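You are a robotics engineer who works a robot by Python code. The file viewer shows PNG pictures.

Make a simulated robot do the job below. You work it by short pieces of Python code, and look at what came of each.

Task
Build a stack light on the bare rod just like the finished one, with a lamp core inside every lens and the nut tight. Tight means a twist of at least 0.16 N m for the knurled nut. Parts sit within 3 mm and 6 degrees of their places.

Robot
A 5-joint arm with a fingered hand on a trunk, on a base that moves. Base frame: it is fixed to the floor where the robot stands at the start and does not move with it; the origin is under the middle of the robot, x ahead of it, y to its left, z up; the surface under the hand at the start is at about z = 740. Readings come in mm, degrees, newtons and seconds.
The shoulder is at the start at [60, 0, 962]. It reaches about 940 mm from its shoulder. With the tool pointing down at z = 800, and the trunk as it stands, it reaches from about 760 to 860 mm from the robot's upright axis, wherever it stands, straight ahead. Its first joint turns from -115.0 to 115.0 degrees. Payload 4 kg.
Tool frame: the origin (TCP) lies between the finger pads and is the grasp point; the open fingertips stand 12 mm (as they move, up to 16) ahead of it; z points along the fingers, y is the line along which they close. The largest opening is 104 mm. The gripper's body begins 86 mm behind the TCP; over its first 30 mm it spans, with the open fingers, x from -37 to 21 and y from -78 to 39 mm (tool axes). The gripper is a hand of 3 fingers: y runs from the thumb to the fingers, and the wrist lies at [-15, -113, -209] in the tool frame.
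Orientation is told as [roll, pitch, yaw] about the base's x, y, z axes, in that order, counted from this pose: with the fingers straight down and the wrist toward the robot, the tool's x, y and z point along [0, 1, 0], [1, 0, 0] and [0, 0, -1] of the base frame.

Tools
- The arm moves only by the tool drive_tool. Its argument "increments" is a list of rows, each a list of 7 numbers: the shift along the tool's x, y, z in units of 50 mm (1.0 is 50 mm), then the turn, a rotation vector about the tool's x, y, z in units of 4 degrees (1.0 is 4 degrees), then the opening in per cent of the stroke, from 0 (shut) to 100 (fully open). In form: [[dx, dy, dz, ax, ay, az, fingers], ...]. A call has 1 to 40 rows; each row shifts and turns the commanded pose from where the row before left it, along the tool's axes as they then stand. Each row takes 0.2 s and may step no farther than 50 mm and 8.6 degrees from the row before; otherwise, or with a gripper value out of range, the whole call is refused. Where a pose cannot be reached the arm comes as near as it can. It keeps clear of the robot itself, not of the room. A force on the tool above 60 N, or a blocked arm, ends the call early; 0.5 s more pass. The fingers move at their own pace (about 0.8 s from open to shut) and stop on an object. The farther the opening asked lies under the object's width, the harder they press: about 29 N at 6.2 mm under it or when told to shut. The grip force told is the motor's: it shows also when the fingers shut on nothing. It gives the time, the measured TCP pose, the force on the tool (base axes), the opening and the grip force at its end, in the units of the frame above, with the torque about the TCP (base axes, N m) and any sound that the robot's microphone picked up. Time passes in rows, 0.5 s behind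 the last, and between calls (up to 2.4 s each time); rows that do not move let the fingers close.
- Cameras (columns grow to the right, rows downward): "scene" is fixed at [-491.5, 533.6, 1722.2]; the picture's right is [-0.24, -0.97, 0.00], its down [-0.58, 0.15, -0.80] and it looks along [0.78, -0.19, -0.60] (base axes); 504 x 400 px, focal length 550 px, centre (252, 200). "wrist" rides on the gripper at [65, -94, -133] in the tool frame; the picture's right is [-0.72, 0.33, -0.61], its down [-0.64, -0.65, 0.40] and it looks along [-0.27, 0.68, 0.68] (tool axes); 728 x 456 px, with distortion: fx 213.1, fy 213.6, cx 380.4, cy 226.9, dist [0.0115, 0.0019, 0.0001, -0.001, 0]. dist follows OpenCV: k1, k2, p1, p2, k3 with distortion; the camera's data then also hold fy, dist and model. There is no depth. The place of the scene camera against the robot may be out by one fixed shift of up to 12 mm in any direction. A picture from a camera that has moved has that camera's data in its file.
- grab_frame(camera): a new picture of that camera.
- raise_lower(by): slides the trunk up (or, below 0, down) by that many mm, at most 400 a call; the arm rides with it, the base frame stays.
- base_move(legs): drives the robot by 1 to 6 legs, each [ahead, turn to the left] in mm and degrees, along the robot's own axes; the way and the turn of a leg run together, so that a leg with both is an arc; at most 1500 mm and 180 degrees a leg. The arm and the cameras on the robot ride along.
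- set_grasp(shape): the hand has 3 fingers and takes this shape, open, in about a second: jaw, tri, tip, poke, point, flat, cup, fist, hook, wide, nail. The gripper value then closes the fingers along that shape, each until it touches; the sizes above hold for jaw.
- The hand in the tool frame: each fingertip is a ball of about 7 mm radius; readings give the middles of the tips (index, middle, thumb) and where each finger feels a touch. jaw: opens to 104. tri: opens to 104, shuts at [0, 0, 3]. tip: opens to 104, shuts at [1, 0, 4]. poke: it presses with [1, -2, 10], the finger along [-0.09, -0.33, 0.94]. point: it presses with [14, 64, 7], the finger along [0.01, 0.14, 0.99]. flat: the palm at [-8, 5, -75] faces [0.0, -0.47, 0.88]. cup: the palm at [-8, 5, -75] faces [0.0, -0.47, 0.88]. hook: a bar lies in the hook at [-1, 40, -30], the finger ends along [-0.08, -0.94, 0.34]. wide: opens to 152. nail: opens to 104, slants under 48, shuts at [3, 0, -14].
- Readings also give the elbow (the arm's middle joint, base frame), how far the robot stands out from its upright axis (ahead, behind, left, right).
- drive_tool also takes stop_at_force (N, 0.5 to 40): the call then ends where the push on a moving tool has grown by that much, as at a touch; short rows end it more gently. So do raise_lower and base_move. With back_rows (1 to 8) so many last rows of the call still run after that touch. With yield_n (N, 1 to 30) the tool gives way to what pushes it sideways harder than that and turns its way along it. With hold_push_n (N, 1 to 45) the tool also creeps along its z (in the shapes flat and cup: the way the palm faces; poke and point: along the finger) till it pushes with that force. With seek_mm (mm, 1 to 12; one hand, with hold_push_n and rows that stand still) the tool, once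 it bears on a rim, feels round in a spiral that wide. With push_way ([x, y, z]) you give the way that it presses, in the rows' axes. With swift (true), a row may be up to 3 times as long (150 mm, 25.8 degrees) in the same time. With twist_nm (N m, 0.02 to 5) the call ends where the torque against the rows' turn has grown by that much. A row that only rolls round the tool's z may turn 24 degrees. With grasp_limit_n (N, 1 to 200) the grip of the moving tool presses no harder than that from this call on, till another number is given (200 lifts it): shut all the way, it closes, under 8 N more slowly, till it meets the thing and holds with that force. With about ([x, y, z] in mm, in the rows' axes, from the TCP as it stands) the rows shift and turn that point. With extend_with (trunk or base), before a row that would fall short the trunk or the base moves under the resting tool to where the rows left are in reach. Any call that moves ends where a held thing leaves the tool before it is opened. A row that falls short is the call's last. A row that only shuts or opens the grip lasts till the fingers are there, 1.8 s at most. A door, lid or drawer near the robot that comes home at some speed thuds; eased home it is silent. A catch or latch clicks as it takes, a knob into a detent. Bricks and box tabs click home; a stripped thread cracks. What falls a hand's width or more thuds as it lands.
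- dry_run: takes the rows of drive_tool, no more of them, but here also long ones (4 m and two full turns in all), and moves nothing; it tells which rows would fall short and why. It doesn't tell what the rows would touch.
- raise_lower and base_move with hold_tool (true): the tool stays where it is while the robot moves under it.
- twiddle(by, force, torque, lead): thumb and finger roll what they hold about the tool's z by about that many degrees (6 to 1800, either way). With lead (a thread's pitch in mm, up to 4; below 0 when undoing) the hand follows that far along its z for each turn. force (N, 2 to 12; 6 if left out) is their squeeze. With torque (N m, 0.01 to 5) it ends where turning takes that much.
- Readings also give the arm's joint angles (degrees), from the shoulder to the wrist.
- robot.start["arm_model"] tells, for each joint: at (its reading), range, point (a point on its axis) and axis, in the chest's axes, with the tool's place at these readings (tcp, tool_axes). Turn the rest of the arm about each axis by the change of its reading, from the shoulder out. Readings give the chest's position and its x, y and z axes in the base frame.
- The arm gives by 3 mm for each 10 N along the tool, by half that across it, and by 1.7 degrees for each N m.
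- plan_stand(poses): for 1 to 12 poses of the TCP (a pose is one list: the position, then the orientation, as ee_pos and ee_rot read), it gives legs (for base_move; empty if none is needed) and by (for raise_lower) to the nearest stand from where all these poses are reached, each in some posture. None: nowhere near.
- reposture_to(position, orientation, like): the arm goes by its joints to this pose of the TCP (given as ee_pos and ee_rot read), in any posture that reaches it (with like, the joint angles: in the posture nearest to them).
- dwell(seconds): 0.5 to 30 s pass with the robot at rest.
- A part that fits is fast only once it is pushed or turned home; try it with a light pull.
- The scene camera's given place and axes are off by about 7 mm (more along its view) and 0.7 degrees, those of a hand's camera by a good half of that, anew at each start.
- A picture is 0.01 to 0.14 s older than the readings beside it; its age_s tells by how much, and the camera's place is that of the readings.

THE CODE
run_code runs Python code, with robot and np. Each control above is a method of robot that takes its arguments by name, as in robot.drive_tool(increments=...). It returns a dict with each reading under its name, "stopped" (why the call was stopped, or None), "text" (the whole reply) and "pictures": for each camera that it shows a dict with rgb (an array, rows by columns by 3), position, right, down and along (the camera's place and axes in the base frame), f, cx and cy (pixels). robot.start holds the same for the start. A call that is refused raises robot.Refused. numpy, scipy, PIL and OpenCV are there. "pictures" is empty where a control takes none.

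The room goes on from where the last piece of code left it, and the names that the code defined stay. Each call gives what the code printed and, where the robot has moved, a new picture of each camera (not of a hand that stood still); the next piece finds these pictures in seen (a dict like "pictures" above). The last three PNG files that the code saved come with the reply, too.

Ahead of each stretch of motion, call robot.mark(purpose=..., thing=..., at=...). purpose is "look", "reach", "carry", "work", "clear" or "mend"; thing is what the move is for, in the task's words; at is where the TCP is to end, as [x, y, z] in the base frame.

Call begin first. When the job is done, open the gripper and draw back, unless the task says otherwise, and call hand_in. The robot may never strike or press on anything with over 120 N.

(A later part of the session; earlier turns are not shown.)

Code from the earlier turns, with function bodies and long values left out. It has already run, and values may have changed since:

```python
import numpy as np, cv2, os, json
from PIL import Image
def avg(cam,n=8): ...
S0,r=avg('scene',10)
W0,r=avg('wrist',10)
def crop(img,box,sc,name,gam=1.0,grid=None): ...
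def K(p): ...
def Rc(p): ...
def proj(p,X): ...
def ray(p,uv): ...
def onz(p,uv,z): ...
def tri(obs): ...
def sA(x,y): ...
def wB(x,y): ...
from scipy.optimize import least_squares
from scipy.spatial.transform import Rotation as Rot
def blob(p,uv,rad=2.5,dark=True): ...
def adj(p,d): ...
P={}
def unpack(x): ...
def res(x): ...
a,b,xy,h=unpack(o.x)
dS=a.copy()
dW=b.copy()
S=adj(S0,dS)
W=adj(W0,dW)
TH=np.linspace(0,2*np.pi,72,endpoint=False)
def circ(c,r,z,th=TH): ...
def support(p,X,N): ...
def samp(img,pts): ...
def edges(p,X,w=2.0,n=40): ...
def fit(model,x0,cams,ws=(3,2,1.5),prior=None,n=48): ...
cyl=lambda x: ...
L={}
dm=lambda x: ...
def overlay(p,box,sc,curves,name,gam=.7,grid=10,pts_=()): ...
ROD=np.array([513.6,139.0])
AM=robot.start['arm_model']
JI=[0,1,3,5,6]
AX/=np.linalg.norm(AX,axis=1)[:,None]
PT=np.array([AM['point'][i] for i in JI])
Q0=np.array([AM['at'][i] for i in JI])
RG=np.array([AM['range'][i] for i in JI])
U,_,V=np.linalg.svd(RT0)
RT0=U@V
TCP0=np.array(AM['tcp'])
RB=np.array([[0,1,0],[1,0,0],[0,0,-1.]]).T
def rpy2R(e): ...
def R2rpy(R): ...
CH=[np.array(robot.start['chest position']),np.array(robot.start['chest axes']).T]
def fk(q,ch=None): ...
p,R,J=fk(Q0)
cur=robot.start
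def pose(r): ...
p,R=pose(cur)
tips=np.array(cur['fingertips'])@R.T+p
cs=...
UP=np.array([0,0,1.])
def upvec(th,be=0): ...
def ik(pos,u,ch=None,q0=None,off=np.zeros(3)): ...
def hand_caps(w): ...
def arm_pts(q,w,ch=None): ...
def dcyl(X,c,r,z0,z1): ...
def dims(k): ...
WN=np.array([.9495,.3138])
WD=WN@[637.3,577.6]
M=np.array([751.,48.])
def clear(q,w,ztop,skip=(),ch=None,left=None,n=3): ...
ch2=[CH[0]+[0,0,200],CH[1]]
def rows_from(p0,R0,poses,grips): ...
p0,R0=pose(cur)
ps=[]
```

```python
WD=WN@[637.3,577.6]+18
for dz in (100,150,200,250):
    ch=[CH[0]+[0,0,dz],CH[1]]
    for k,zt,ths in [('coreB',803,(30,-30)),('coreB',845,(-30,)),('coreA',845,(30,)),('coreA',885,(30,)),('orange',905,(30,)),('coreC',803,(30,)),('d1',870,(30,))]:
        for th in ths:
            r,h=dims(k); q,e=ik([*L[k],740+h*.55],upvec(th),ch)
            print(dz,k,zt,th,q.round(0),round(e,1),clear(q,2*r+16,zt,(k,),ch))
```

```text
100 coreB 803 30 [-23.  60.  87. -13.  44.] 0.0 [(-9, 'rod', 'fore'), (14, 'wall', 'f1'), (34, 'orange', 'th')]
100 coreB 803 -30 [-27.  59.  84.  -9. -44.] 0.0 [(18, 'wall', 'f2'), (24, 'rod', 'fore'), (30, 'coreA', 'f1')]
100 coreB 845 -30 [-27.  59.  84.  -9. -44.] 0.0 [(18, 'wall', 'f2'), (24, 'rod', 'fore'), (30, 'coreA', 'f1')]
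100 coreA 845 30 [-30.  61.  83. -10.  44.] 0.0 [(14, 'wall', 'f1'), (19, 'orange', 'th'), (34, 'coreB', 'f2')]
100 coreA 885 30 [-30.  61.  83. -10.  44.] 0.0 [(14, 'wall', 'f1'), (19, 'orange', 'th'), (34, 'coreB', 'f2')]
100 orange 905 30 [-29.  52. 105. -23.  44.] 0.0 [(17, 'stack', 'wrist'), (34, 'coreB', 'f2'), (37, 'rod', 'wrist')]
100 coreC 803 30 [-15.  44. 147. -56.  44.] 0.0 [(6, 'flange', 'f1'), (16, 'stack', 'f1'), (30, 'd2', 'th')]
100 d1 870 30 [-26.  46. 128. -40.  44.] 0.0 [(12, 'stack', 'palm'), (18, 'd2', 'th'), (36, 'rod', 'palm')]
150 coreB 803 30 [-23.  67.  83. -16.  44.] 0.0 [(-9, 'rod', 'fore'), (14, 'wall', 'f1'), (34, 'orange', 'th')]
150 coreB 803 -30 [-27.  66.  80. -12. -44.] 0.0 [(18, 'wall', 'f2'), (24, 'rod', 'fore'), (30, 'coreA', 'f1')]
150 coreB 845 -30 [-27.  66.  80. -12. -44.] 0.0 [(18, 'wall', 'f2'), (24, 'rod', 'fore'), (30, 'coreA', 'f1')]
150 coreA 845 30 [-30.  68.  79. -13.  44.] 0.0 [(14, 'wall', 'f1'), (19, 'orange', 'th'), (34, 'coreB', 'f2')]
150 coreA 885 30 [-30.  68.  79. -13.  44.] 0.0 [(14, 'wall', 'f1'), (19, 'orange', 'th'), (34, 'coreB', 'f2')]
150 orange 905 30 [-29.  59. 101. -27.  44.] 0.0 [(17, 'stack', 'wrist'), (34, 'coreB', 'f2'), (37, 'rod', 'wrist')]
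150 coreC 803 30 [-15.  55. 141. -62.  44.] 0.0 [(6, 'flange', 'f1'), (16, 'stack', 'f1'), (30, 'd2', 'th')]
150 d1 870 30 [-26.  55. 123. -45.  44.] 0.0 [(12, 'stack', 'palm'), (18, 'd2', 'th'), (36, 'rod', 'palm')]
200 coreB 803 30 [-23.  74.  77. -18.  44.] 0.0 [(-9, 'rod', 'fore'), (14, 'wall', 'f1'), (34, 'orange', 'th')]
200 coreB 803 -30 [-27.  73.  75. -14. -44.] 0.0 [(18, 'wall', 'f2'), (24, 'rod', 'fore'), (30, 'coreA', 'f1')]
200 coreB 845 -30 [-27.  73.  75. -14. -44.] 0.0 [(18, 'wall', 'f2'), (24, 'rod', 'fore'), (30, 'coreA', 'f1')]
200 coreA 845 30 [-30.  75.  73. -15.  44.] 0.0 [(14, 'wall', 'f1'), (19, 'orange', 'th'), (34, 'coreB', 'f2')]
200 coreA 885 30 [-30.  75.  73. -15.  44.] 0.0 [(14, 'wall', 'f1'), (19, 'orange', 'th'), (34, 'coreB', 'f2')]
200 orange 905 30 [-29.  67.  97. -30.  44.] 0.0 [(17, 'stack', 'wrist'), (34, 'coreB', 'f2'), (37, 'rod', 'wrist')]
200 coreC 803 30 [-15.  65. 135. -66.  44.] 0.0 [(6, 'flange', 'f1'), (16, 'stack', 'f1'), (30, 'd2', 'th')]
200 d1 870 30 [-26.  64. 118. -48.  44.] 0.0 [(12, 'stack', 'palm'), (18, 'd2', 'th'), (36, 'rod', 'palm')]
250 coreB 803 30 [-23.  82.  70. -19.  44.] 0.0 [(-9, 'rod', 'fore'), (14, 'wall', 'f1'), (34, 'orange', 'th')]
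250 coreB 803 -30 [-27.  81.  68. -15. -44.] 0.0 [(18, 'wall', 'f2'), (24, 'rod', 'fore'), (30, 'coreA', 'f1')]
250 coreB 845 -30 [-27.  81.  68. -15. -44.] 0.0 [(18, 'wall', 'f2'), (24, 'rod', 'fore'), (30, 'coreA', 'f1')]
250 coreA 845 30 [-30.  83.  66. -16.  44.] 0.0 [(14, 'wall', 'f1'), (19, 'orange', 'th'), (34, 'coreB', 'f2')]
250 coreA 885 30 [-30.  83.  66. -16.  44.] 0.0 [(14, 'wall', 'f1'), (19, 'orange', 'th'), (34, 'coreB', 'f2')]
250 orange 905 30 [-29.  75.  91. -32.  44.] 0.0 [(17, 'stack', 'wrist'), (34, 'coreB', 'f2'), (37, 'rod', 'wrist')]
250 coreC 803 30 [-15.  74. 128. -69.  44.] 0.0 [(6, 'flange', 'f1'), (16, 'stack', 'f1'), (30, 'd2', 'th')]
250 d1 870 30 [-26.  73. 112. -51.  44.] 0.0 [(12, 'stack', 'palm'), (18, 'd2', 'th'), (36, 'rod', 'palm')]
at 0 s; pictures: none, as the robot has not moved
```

```python
LOG=[]; VIEWS=[]
def upd(r,show=True):
    global cur,CH
    cur=r; LOG.append({k:v for k,v in r.items() if k!='pictures'})
    if 'chest position' in r: CH=[np.array(r['chest position'],float),np.array(r['chest axes'],float).T]
    if show:
        print('t',r.get('t'),'pos',r.get('ee_pos'),'rot',r.get('ee_rot'),'F',r.get('force'),'T',r.get('torque'),'open',r.get('opening'),'ff',r.get('finger_force'),'stopped',r.get('stopped'))
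        known=('t:','ee_pos','ee_rot','force:','torque:','opening','finger_force','shape','joint angles','elbow','trunk travel','robot x','stands out','chest')
        for l in r['text'].split('\n'):
            if not l.startswith(known): print('   ',l)
    return r
def qnow(): return np.array([cur['joint angles'][i] for i in JI])
robot.mark(purpose='reach',thing='lamp core',at=[433,135,755])
upd(robot.raise_lower(by=160,hold_tool=True))
r=upd(robot.set_grasp(shape='tip'))
print(r['text'])
p,R=pose(cur); p1,R1,_=fk(qnow()); print(p1-p,np.degrees(Rot.from_matrix(R.T@R1).as_rotvec()))
print(robot.dry_run(increments=[[0,0,0,0,0,0,100]])['text'])
```

```text
t 2.9 pos [550.4, 5.5, 1195.1] rot [-0.5, 0.0, -0.4] F [0.3, 0.4, -0.7] T [-0.01, -0.02, -0.02] open 103.5 ff 0.0 stopped None
    fingertips: [[5.5, 57.7, 2.5], [-10.7, 59.2, 3.5], [-0.3, -59.4, 1.5]]
t 3.8 pos [550.9, 5.9, 1195.3] rot [-0.5, 0.0, -0.4] F [-0.3, -0.4, 0.3] T [0.03, 0.03, 0.0] open 97.9 ff 0.1 stopped None
    fingertips: [[-0.6, 58.5, 1.7], [-8.8, -4.5, -42.0], [-0.3, -59.4, 1.5]]
t: 3.8
ee_pos: [550.9, 5.9, 1195.3]
ee_rot: [-0.5, 0.0, -0.4]
force: [-0.3, -0.4, 0.3]
torque: [0.03, 0.03, 0.0]
opening: 97.9
finger_force: 0.1
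shape: tip
fingertips: [[-0.6, 58.5, 1.7], [-8.8, -4.5, -42.0], [-0.3, -59.4, 1.5]]
joint angles: [1.1, -2.1, 0.0, 107.3, 0.0, 37.8, -0.9]
elbow: [86.3, 2.4, 1461.5]
trunk travel left (down, up): [-635.0, 355.0]
robot x, y, heading: [-0.7, -1.9, -0.1]
stands out: [617.0, 286.0, 326.0, 326.0]
chest position: [0.2, -0.1, 1120.6]
chest axes: [[1.0, 0.0, 0.0], [0.0, 1.0, -0.0001], [0.0, 0.0001, 1.0]]
[-0.3  -0.96 -0.42] [-0.   -0.04 -0.02]
every row is in reach
fingertips at the last pose, as now bent (base frame): [[608.0, 5.0, 1194.0], [546.0, -3.0, 1243.0], [490.0, 6.0, 1194.0]]
at 4 s; pictures: scene, wrist
```

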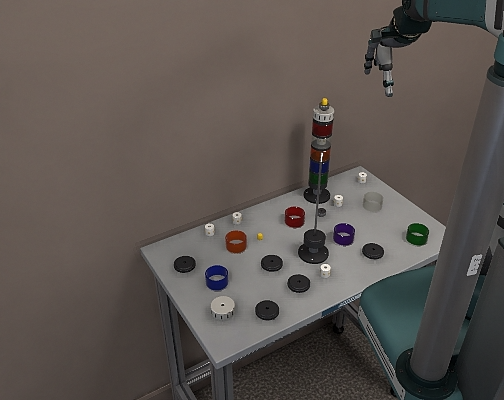

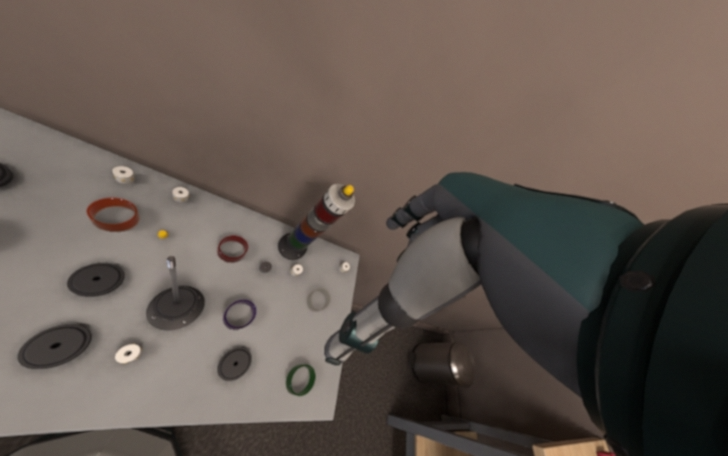

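```python
S1,_=avg('scene',4); W1,_=avg('wrist',4)
a_=crop(S0['rgb'],(330,240,504,400),4,None,0.6,20); b_=crop(S1['rgb'],(330,240,504,400),4,None,0.6,20)
Image.fromarray(np.hstack([a_,b_])).save('a.png')
a_=crop(S1['rgb'],(350,0,440,110),7,None,0.6,20); b_=crop(W1['rgb'],(315,160,469,270),7,None,0.6,20)
Image.fromarray(np.hstack([a_,b_])).save('b.png')
def cmdpose():
    # commanded pose, read back through dry_run (nothing moves)
    import re
    ft=np.array(cur['fingertips']); rng=np.random.default_rng(0); A=[];B=[]
    for i in range(10):
        d=rng.uniform(-1,1,3)*(900 if i%2 else 3)
        t=robot.dry_run(increments=[[*(float(v) for v in d/50),0,0,0,50]])['text']
        X=np.array(json.loads(t.split('(base frame): ')[1].split('\n')[0])); A.append(ft+d); B.append(X)
    A=np.concatenate(A);B=np.concatenate(B); a0=A.mean(0);b0=B.mean(0)
    Rr,_=Rot.align_vectors(B-b0,A-a0); Rr=Rr.as_matrix(); return b0-Rr@a0,Rr
import time; t0=time.time()
pc,Rc_=cmdpose(); print(pc,R2rpy(Rc_),time.time()-t0)
print(S1['position'],W1['position'])
```

```text
[ 550.42    5.47 1197.44] [-0.53  0.01 -0.38] 4.112470865249634
[-491.5  533.6 1722.2] [ 456.5   72.2 1326.9]
at 15 s; pictures: scene, wrist, a.png, b.png
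```

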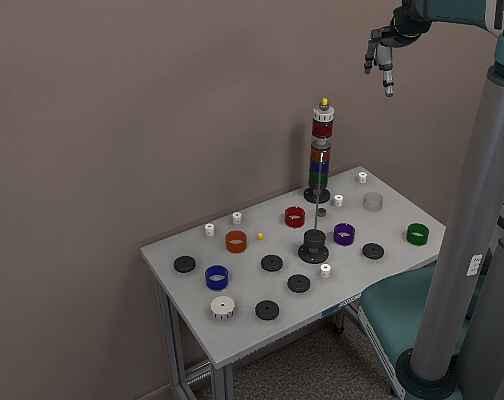

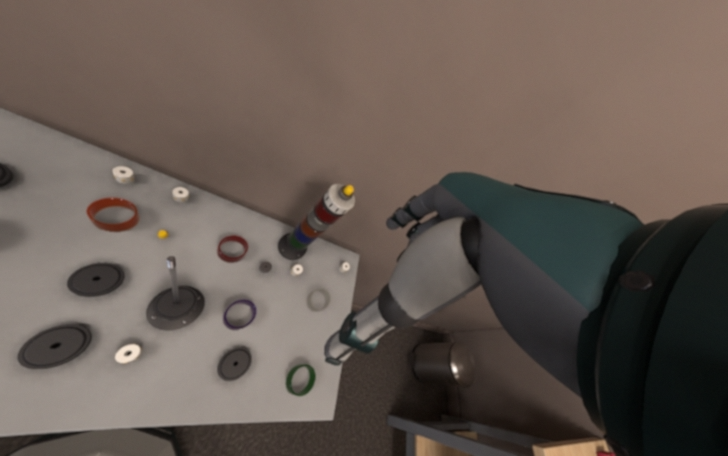

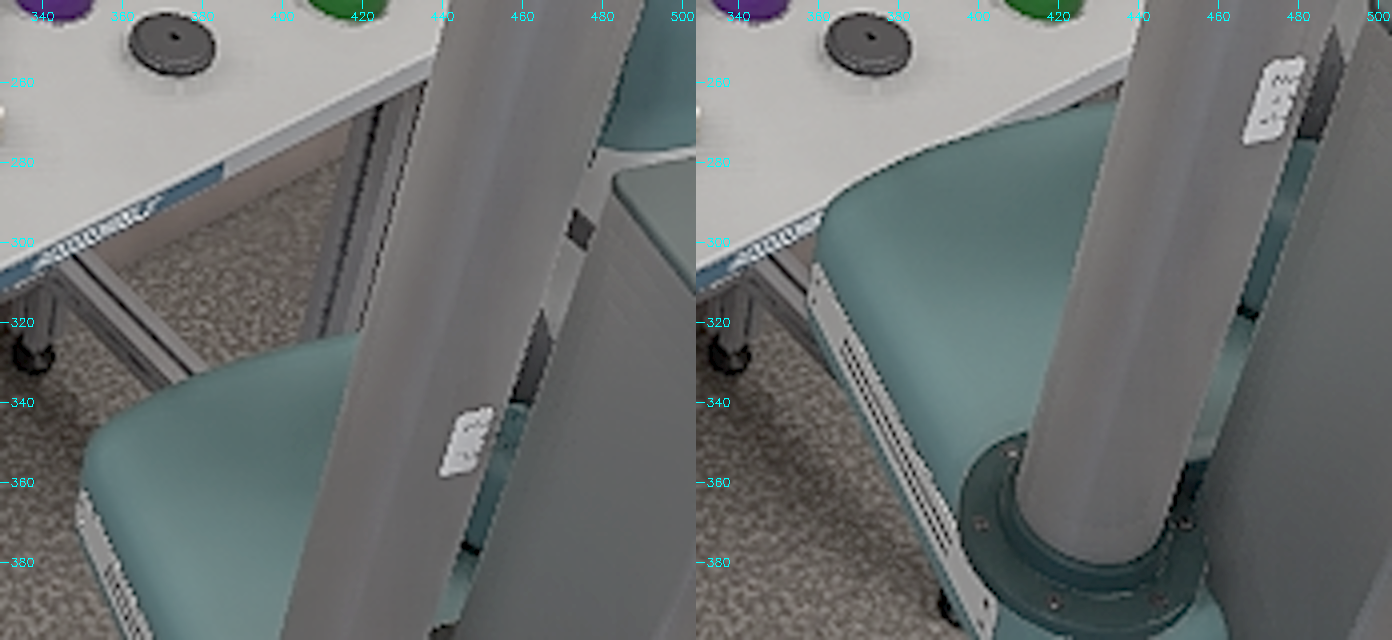

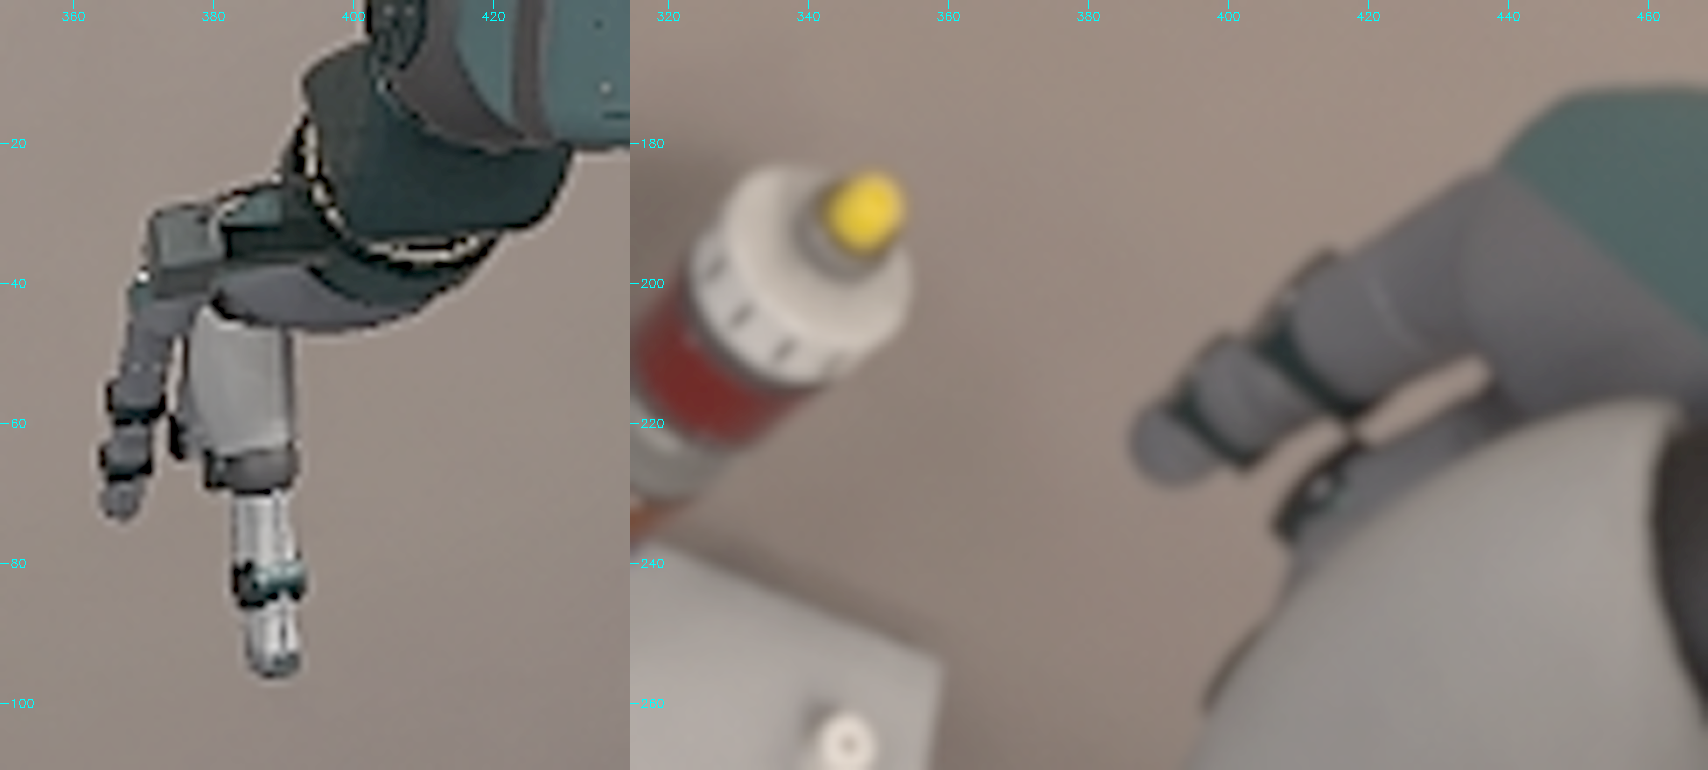

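```python
from scipy.interpolate import PchipInterpolator, CubicSpline
def S_(p): return adj(p,dS)
def W_(p): return adj(p,dW)
best=None
for z in range(400,900,5):
    e=np.linalg.norm(onz(S,(349.5,362),z)[:2]-onz(S,(359,305),z+158.3)[:2])
    if best is None or e<best[0]: best=(e,onz(S,(359,305),z+158.3))
print('deck corner',best)
def hand_caps(w):
    t=w/2+7
    return [((-15,-113,-209),(-15,-113,-208),55,'wrist'),((-15,-113,-209),(-15,-53,-129),38,'cuff'),((-8,-53,-125),(-5,14,-88),28,'palm'),
     ((6,28,-78),(3,max(t+6,40),-35),9,'f1'),((3,max(t+6,40),-35),(0,t,3),8,'f1'),((-11,28,-78),(-10,25,-35),9,'f2'),((-10,25,-35),(-9,-4.5,-42),7.5,'f2'),
     ((0,-20,-75),(0,-t-3,-30),15,'th'),((0,-t-3,-30),(0,-t,2),8,'th'),((67,-99,-138),(67,-99,-139),22,'cam'),((67,-99,-138),(-15,-80,-165),12,'brk')]
CMD=[pc.copy(),Rc_.copy()]; BIAS=np.array([-0.4,-0.3,2.0]); GRIP=[100.]
LEFT=list(L); ZTOP=[803.]
def apply_rows(rows):
    p,R=CMD
    for r in rows:
        p=p+R@np.array(r[:3])*50; R=R@Rot.from_rotvec(np.radians(np.array(r[3:6])*4)).as_matrix()
    CMD[0],CMD[1]=p,R; GRIP[0]=rows[-1][6]
def plan(wps,step=38,skip=(),check=True,ease=True,w=None):
    # wps: (pos, up vector in tool axes or None, grip or None); a smooth path through them from the commanded pose
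    P=[CMD[0]-BIAS]; Uu=[CMD[1].T@UP]; G=[GRIP[0]]
    for p,u,g in wps: P.append(np.array(p,float)); Uu.append(Uu[-1] if u is None else np.array(u,float)); G.append(G[-1] if g is None else g)
    P=np.array(P);Uu=np.array(Uu);G=np.array(G,float)
    seg=np.maximum(np.linalg.norm(np.diff(P,axis=0),axis=1),np.linalg.norm(np.diff(Uu,axis=0),axis=1)*300)+1e-3
    s=np.r_[0,np.cumsum(seg)]; f=PchipInterpolator(s,np.c_[P,Uu,G])
    n=max(1,int(np.ceil(s[-1]/step))+(2 if ease and s[-1]>step else 0))
    while True:
        v=np.ones(n)
        if ease and n>=4: v[0]=v[-1]=.3; v[1]=v[-2]=.7
        elif ease and n==3: v[0]=v[-1]=.6
        Y=f(np.cumsum(v)/v.sum()*s[-1]); q=qnow(); poses=[]; Q=[]; emax=0
        for y in Y:
            q,e=ik(y[:3],y[3:6]/np.linalg.norm(y[3:6]),None,q); emax=max(emax,e); Q.append(q); poses.append((y[:3]+BIAS,fk(q)[1]))
        rows=rows_from(CMD[0],CMD[1],poses,np.clip(Y[:,6],0,100)); a=np.array(rows)
        if np.linalg.norm(a[:,:3],axis=1).max()<.98 and np.linalg.norm(a[:,3:6],axis=1).max()<2.05: break
        n+=1
    if check:
        cl=sorted(sum([[c+(i,) for c in clear(q,(w if w is not None else y[6]*1.04),ZTOP[0],skip,None,LEFT,3)] for i,(q,y) in enumerate(zip(Q,Y))],[]))
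        seen_=set(); out=[]
        for c in cl:
            if c[1] not in seen_: seen_.add(c[1]); out.append(c)
        print('rows',n,'ikerr %.2f'%emax,'clear',out[:4])
    return rows
def run(rows,show=True,**kw):
    r=upd(robot.drive_tool(increments=rows,**kw),show)
    if r['stopped'] or 'short' in r['text']:
        CMD[0],CMD[1]=cmdpose(); GRIP[0]=rows[-1][6]; print('cmd re-read',CMD[0],R2rpy(CMD[1]))
    else: apply_rows(rows)
    p,R=pose(cur)
    if show: print('   cmd-meas',CMD[0]-p,np.degrees(Rot.from_matrix(CMD[1]@R.T).as_rotvec()),'q',qnow(),'chest z',CH[0][2])
    return r
def view(tag,n=3,scene=True):
    w,_=avg('wrist',n); s_=avg('scene',n)[0] if scene else None
    VIEWS.append(dict(tag=tag,W=w,S=s_,pose=pose(cur),q=qnow(),tips=np.array(cur['fingertips']),left=list(LEFT))); return w,s_
U30=upvec(30)
rows=plan([([490,75,1140],upvec(18),None),([445,120,1050],U30,42)])
print(robot.dry_run(increments=rows)['text'])
robot.mark(purpose='reach',thing='lamp core',at=[433,135,755])
r=run(rows); print(list(r['pictures']))
w,s_=view('in1')
```

```text
deck corner (np.float64(0.36401009738520385), array([ 100.08,  211.51, 1003.3 ]))
rows 9 ikerr 4.89 clear [(35, 'rod', 'f1', 8), (169, 'model', 'f1', 0), (212, 'wall', 'f1', 0), (238, 'stack', 'f1', 8)]
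would fall short: row 9 (row 9: joint 3 at its end (1 is at the shoulder); short by 8.0 mm and 0.0 degrees; the last pose is in reach with the trunk moved by -50.0 mm; with extend_with the robot looks for a place from which the rows are in reach)
fingertips at the last pose, as now bent (base frame): [[499.0, 100.0, 1048.0], [431.0, 91.0, 1087.0], [389.0, 142.0, 1049.0]]
t 19.5 pos [448.7, 114.6, 1057.6] rot [29.0, 0.0, -21.2] F [-0.8, 0.3, 0.4] T [0.0, -0.01, -0.02] open 48.1 ff 0.0 stopped None
    fingertips: [[0.3, 29.5, 3.9], [-8.3, -3.2, -48.1], [0.6, -32.5, 3.5]]
    out of reach, approached as far as the arm can: row 9 (row 9: joint 3 at its end (1 is at the shoulder); short by 10.0 mm and 1.0 degrees)
    joints allow a turn about the tool's z of: [0.0, 0.0]
cmd re-read [ 447.45  116.32 1059.16] [ 29.06   0.09 -21.18]
   cmd-meas [-1.25  1.72  1.56] [0.09 0.06 0.02] q [-11.7 -11.  146.8  -1.5  42.6] chest z 1120.6
[]
at 19 s; pictures: scene, wrist
```

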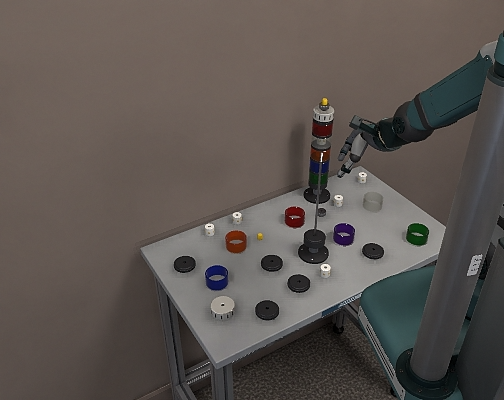

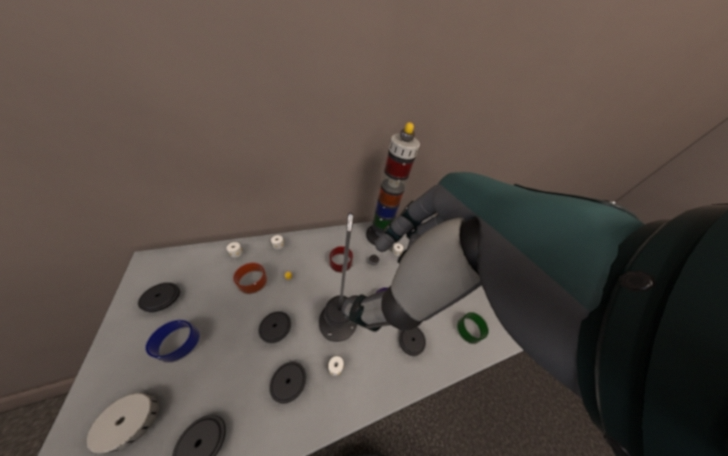

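```python
Wv=W_(VIEWS[-1]['W'])
def scene_curves(left=None):
    cs=[]
    for k in (left or LEFT):
        r,h=dims(k)
        if k[0]=='d': cs+=[(circ(L[k],27.5,750,TH[::2]),(0,255,0)),([[*L[k],754]],(255,0,0))]
        else: cs+=[(circ(L[k],r,740+h,TH[::2]),(0,255,0)),([[*L[k],740+h]],(255,0,0))]
    cs+=[(circ(ROD,3,1050,TH[::6]),(255,0,0)),(circ(ROD,40,745),(0,255,0)),(circ(ROD,24,803),(0,255,0))]
    return cs
overlay(Wv,np.array((210,200,450,410)),6,scene_curves(),'a.png',.7,20)
overlay(Wv,np.array((70,230,300,456)),5,scene_curves(),'b.png',.7,20)
crop(Wv['rgb'],(360,110,440,260),8,'c.png',.7,10);
```

```text
at 19 s; pictures: a.png, b.png, c.png
```

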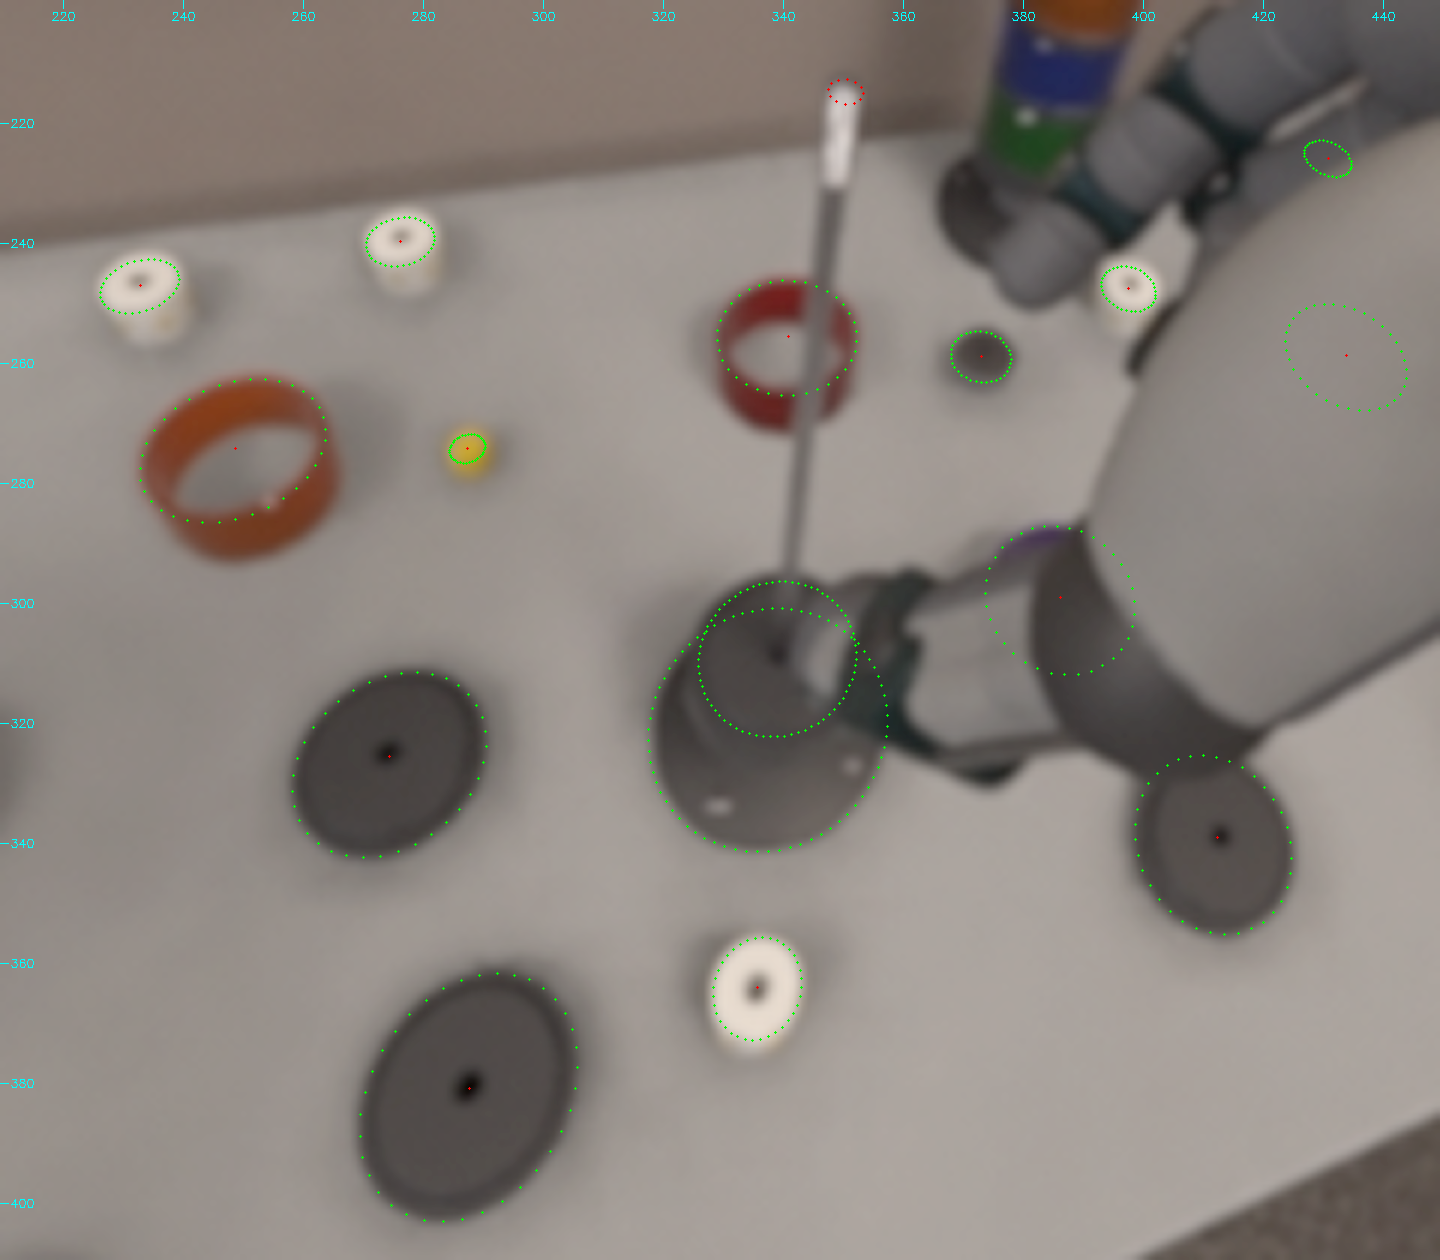

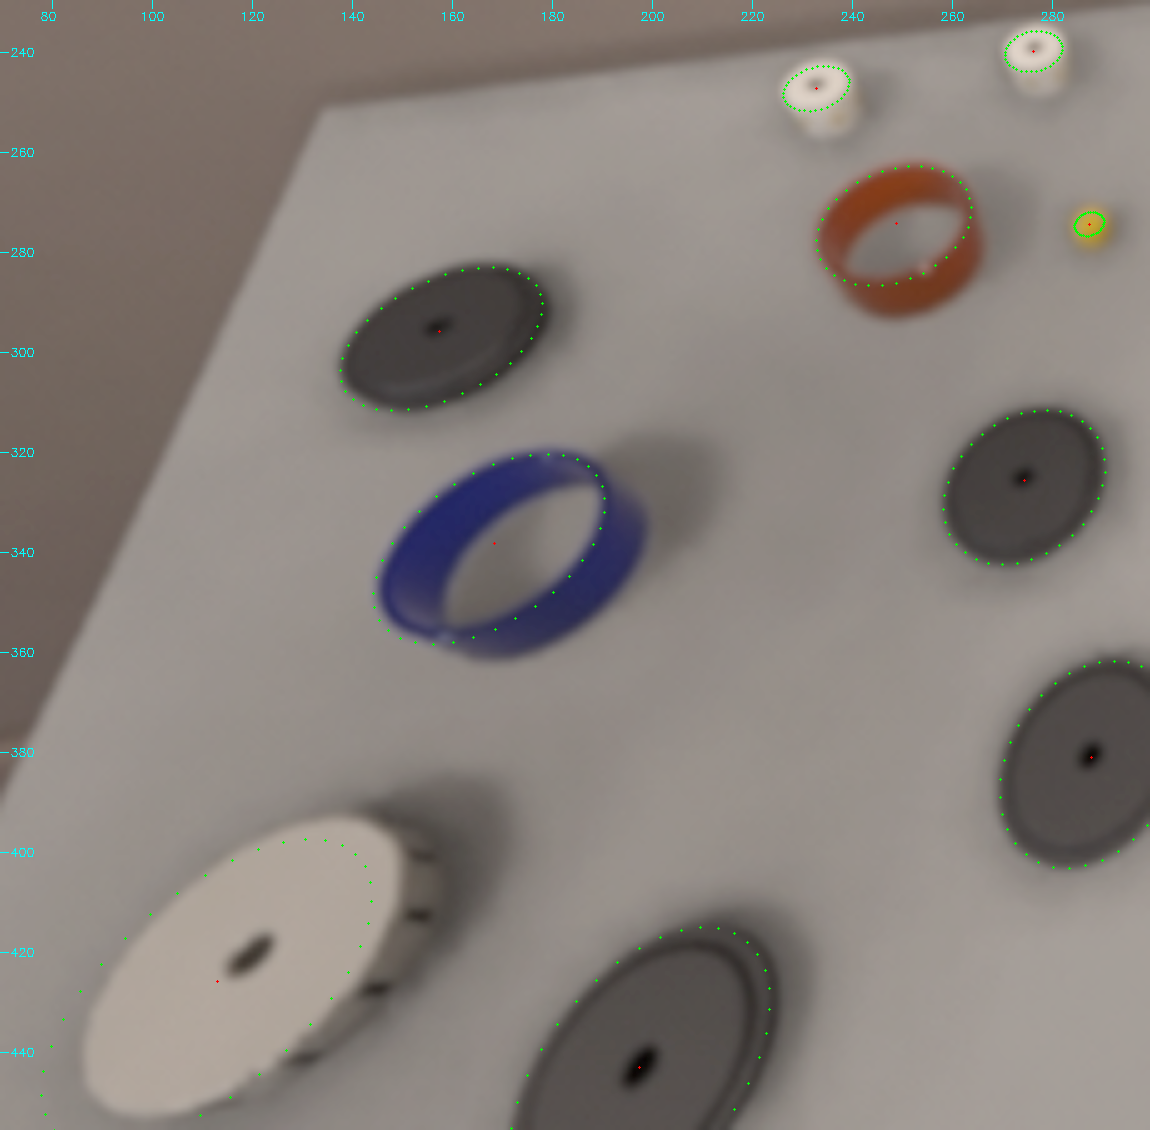

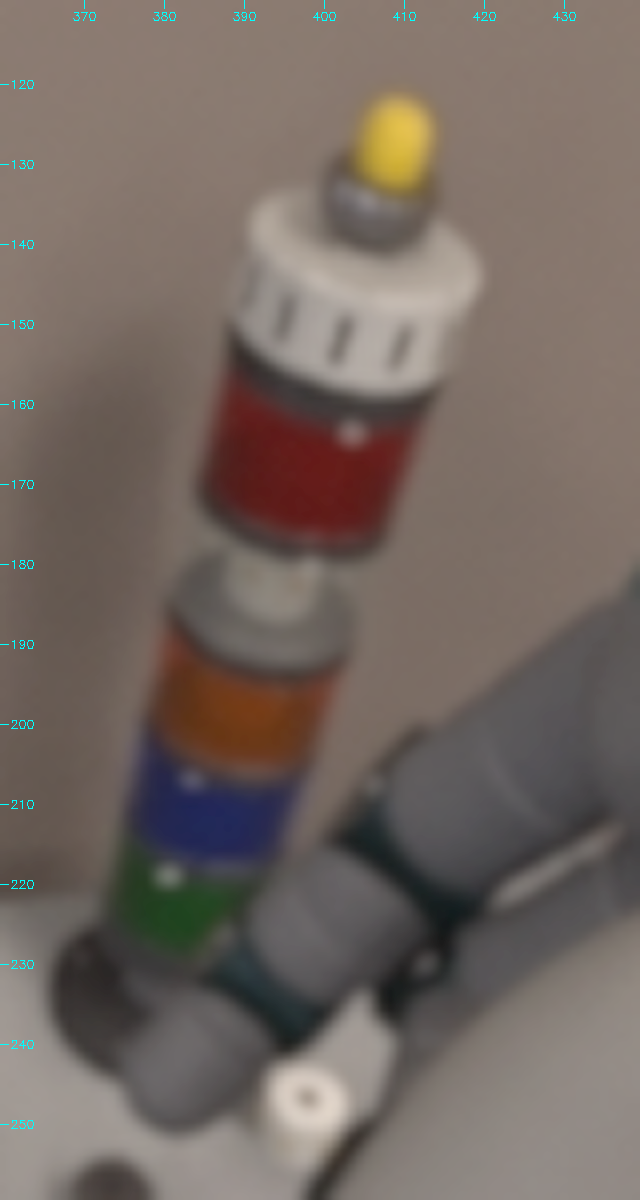

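```python
CAMS={'S0':S0,'W0':W0,'in1':VIEWS[-1]['W']}
OBS=[]; TYPE={}
for k,(t,a_,b_) in P.items():
    sg=.2 if t in('core','disc') else .6
    if k=='cap' or k=='mcap': sg=1.0
    TYPE[k]=t; OBS+=[('S0',k,a_,sg),('W0',k,b_,sg)]
for k,uv in [('d4',(266.8,307.5)),('d5',(184.1,261.6))]: TYPE[k]='disc'; OBS.append(('S0',k,blob(S0,uv,2.5),.2))
TYPE['buz']='buz'; OBS.append(('S0','buz',blob(S0,(222.3,304.4),2.5),.2)); OBS.append(('in1','buz',blob(Wv,(119.5,420.6),8),.5))
PXY={k:np.array(v) for k,v in xy.items()}; PXY['buz']=L['buz'].copy(); PH=dict(h); PH.update(buz=763.,core=764.,disc=754.,scr=748.,tab=740.,cap=747.,mcap=1053.7,rt=1050.3,rb=802.8)
def add_obs(tag,keys,sg=.25):
    p=W_(CAMS[tag])
    for k in keys:
        X=np.array([*PXY[k],PH[TYPE[k]]]); uv=proj(p,X)[0]
        sz=np.abs(proj(p,circ(X[:2],4,X[2]))-uv).max()
        u=blob(p,uv,max(2.5,sz*1.5+1),TYPE[k]!='scr'); OBS.append((tag,k,u,sg*max(1,sz/3)*(2 if TYPE[k]=='scr' else 1))); print(k,u,u-uv,round(sz,1))
add_obs('in1',['coreA','coreB','coreC','coreD','d1','d2','d3','d4','d5','s1','s2'])
OBS+=[('in1','rt',np.array([350.2,215.2]),.5),('in1','rb',np.array([338.9,308.6]),.5),('in1','mcap',np.array([408.9,127.5]),1.)]
def BA(verbose=True):
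    global dS,dW,DV
    ks=list(PXY); ts=list(PH); vs=[c for c in CAMS if c[0]!='S']
    def un(x):
        o=12+2*len(ks); o2=o+len(ts)
        return x[:6],x[6:12],{k:x[12+2*i:14+2*i] for i,k in enumerate(ks)},{t:x[o+i] for i,t in enumerate(ts)},{v:x[o2+6*i:o2+6*i+6] for i,v in enumerate(vs)}
    grp={c:[o for o in OBS if o[0]==c] for c in CAMS}
    def res(x,parts=False):
        a,b,xy,h,dv=un(x); r=[]; pr={}
        for c,os_ in grp.items():
            if not os_: continue
            p=adj(CAMS[c],a if c[0]=='S' else b+dv[c])
            e=proj(p,[[*xy[o[1]],h[TYPE[o[1]]]] for o in os_])-np.array([o[2] for o in os_]); pr[c]=e
            r.append((e/np.array([o[3] for o in os_])[:,None]).ravel())
        if parts: return pr
        r+=[a[:3]/8,a[3:]/.45,b[:3]/2.5,b[3:]/.3,[(h['tab']-740)/3],(xy['rt']-xy['rb'])/.7]+[np.r_[v[:3]/.35,v[3:]/.05] for v in dv.values()]
        return np.concatenate(r)
    x0=np.r_[dS,dW,np.concatenate([PXY[k] for k in ks]),[PH[t] for t in ts],np.zeros(6*len(vs))]
    o=least_squares(res,x0,loss='soft_l1',f_scale=2); dS,dW,xy_,h_,DV=un(o.x); PXY.update(xy_); PH.update(h_)
    sd=un(np.sqrt(np.diag(np.linalg.inv(o.jac.T@o.jac))))
    if verbose:
        print('cost',round(o.cost,1),'n',len(OBS),'dS',dS,'dW',dW,'sd',sd[1]); print({k:round(float(v),1) for k,v in PH.items()},'sd rt',sd[2]['rt'],round(sd[3]['rt'],2)); print({k:v.round(1).tolist() for k,v in PXY.items()})
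        for c,e in res(o.x,True).items(): print(c,'rms %.2f'%np.sqrt((e**2).mean()),DV.get(c,''))
BA()
for k in PXY:
    if k in L: L[k]=PXY[k].copy()
ROD=(PXY['rt']+PXY['rb'])/2
def pol(az,r,z): return [60+r*np.cos(np.radians(az)),r*np.sin(np.radians(az)),z]
rows=plan([(pol(8,440,970),U30,None),(pol(11,425,870),U30,None),([*(L['coreC']+[0,-3]),795],U30,36)])
print(robot.dry_run(increments=rows)['text'])
```

```text
Traceback (most recent call last):
  File "code16", line 9, in <module>
    PXY={k:np.array(v) for k,v in xy.items()}; PXY['buz']=L['buz'].copy(); PH=dict(h); PH.update(buz=763.,core=764.,disc=754.,scr=748.,tab=740.,cap=747.,mcap=1053.7,rt=1050.3,rb=802.8)
                                                                              ~~~~^^^
TypeError: 'int' object is not iterable
at 19 s; pictures: none, as the robot has not moved
```

```python
PH=dict(buz=763.,core=764.,disc=754.,scr=748.,tab=740.,cap=747.,mcap=1053.7,rt=1050.3,rb=802.8)
def add_obs(tag,keys,sg=.25):
    p=W_(CAMS[tag])
    for k in keys:
        X=np.array([*PXY[k],PH[TYPE[k]]]); uv=proj(p,X)[0]
        sz=np.abs(proj(p,circ(X[:2],4,X[2]))-uv).max()
        u=blob(p,uv,max(2.5,sz*1.5+1),TYPE[k]!='scr'); OBS.append((tag,k,u,sg*max(1,sz/3)*(2 if TYPE[k]=='scr' else 1))); print(k,u,u-uv,round(sz,1))
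add_obs('in1',['coreA','coreB','coreC','coreD','d1','d2','d3','d4','d5','s1','s2'])
OBS+=[('in1','rt',np.array([350.2,215.2]),.5),('in1','rb',np.array([338.9,308.6]),.5),('in1','mcap',np.array([408.9,127.5]),1.)]
def BA(verbose=True):
    global dS,dW,DV
    ks=list(PXY); ts=list(PH); vs=[c for c in CAMS if c[0]!='S']
    def un(x):
        o=12+2*len(ks); o2=o+len(ts)
        return x[:6],x[6:12],{k:x[12+2*i:14+2*i] for i,k in enumerate(ks)},{t:x[o+i] for i,t in enumerate(ts)},{v:x[o2+6*i:o2+6*i+6] for i,v in enumerate(vs)}
    grp={c:[o for o in OBS if o[0]==c] for c in CAMS}
    def res(x,parts=False):
        a,b,xy,h,dv=un(x); r=[]; pr={}
        for c,os_ in grp.items():
            if not os_: continue
            p=adj(CAMS[c],a if c[0]=='S' else b+dv[c])
            e=proj(p,[[*xy[o[1]],h[TYPE[o[1]]]] for o in os_])-np.array([o[2] for o in os_]); pr[c]=e
            r.append((e/np.array([o[3] for o in os_])[:,None]).ravel())
        if parts: return pr
        r+=[a[:3]/8,a[3:]/.45,b[:3]/2.5,b[3:]/.3,[(h['tab']-740)/3],(xy['rt']-xy['rb'])/.7]+[np.r_[v[:3]/.35,v[3:]/.05] for v in dv.values()]
        return np.concatenate(r)
    x0=np.r_[dS,dW,np.concatenate([PXY[k] for k in ks]),[PH[t] for t in ts],np.zeros(6*len(vs))]
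    o=least_squares(res,x0,loss='soft_l1',f_scale=2); dS,dW,xy_,h_,DV=un(o.x); PXY.update(xy_); PH.update(h_)
    sd=un(np.sqrt(np.diag(np.linalg.inv(o.jac.T@o.jac))))
    if verbose:
        print('cost',round(o.cost,1),'n',len(OBS),'dS',dS,'dW',dW,'sd',sd[1]); print({k:round(float(v),1) for k,v in PH.items()},'sd rt',sd[2]['rt'],round(sd[3]['rt'],2)); print({k:v.round(1).tolist() for k,v in PXY.items()})
        for c,e in res(o.x,True).items(): print(c,'rms %.2f'%np.sqrt((e**2).mean()),DV.get(c,''))
BA()
for k in PXY:
    if k in L: L[k]=PXY[k].copy()
ROD=(PXY['rt']+PXY['rb'])/2
def pol(az,r,z): return [60+r*np.cos(np.radians(az)),r*np.sin(np.radians(az)),z]
rows=plan([(pol(10,438,970),U30,None),(pol(13,420,870),U30,None),([*(L['coreC']+[0,-3]),795],U30,36)])
print(robot.dry_run(increments=rows)['text'])
```

```text
coreA [232.67 246.33] [-0.2  -0.83] 2.1
coreB [276.39 238.92] [ 0.1  -0.84] 1.8
coreC [335.68 364.35] [-0.16  0.24] 2.7
coreD [397.96 246.73] [ 0.33 -0.91] 1.4
d1 [274.16 325.01] [-0.27 -0.54] 2.4
d2 [287.67 380.64] [-0.16 -0.28] 3.0
d3 [412.97 338.89] [ 0.59 -0.23] 2.2
d4 [197.63 442.83] [ 0.24 -0.11] 4.4
d5 [156.99 294.97] [-0.37 -0.77] 3.0
s1 [329.4  334.01] [-0.  -0.7] 2.3
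s2 [365.94 333.88] [14.73  6.1 ] 2.1
cost 84.3 n 48 dS [-3.56  1.83  5.7   0.25  0.6   0.18] dW [ 2.83  0.92 -0.64  0.12  0.14 -0.16] sd [1.74 1.59 2.37 0.13 0.12 0.16]
{'buz': 763.4, 'core': 765.2, 'disc': 755.3, 'scr': 749.8, 'tab': 739.5, 'cap': 748.2, 'mcap': 1053.3, 'rt': 1049.1, 'rb': 803.0} sd rt [2.17 1.79] 2.45
{'coreA': [656.8, 386.0], 'coreB': [687.9, 303.0], 'coreC': [431.4, 133.3], 'coreD': [697.0, -0.9], 'coreE': [791.4, -114.3], 'd1': [495.2, 253.5], 'd2': [410.3, 208.1], 'd3': [476.0, -14.9], 's1': [482.8, 150.8], 's2': [493.0, 105.6], 'cor': [875.7, -144.8], 'cap': [603.5, 258.1], 'mcap': [749.1, 46.8], 'rt': [512.4, 137.6], 'rb': [512.1, 137.7], 'd4': [345.7, 305.4], 'd5': [543.7, 469.6], 'buz': [372.1, 404.4]}
S0 rms 0.37 
W0 rms 0.51 [ 0.05  0.01 -0.32 -0.02  0.03 -0.01]
in1 rms 2.48 [ 0.    0.01  0.3   0.02 -0.02  0.01]
rows 10 ikerr 0.00 clear [(19, 'stack', 'f1', 8), (24, 'coreC', 'th', 9), (37, 'rod', 'f1', 0), (40, 'flange', 'f1', 9)]
every row is in reach
fingertips at the last pose, as now bent (base frame): [[459.0, 123.0, 794.0], [418.0, 102.0, 834.0], [401.0, 143.0, 794.0]]
at 19 s; pictures: scene, wrist
```

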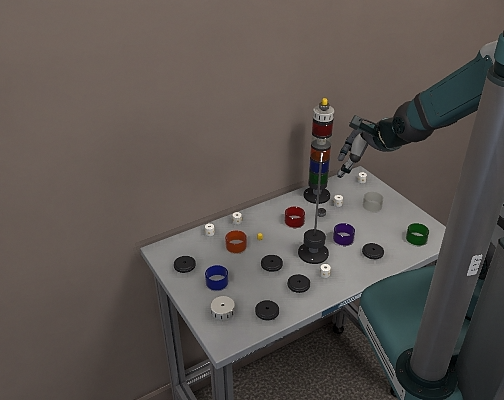

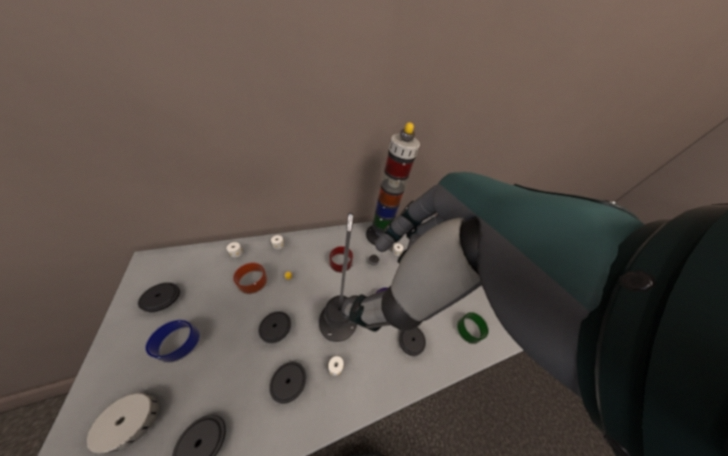

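```python
OBS[:]=[o for o in OBS if not(o[0]=='in1' and o[1]=='s2')]
def sync():
    global ROD
    for k in PXY:
        if k in L: L[k]=PXY[k].copy()
    ROD=(PXY['rt']+PXY['rb'])/2
BA(False); sync()
rows=plan([(pol(10,438,970),U30,None),(pol(13,420,870),U30,None),([*(L['coreC']+[0,-2]),792],U30,35)])
r=run(rows)
w,s_=view('in2'); CAMS['in2']=w
Wv=W_(w)
overlay(Wv,np.array((230,150,470,370)),6,scene_curves(),'a.png',.7,20);
```

```text
rows 10 ikerr 0.00 clear [(19, 'stack', 'f1', 8), (21, 'coreC', 'f1', 9), (37, 'flange', 'f1', 9), (37, 'rod', 'f1', 0)]
t 22.0 pos [432.6, 132.2, 794.6] rot [30.0, -0.2, -19.2] F [0.4, -0.3, 0.3] T [-0.02, -0.01, 0.0] open 35.6 ff 0.1 stopped None
    fingertips: [[0.3, 25.8, 3.6], [-7.7, -3.9, -46.9], [0.7, -24.9, 2.7]]
    joints allow a turn about the tool's z of: [0.0, 0.0]
   cmd-meas [-1.42 -1.13 -0.6 ] [ 0.07  0.19 -0.01] q [-14.4  47.8 145.3 -59.4  43.6] chest z 1120.6
at 22 s; pictures: scene, wrist, a.png
```

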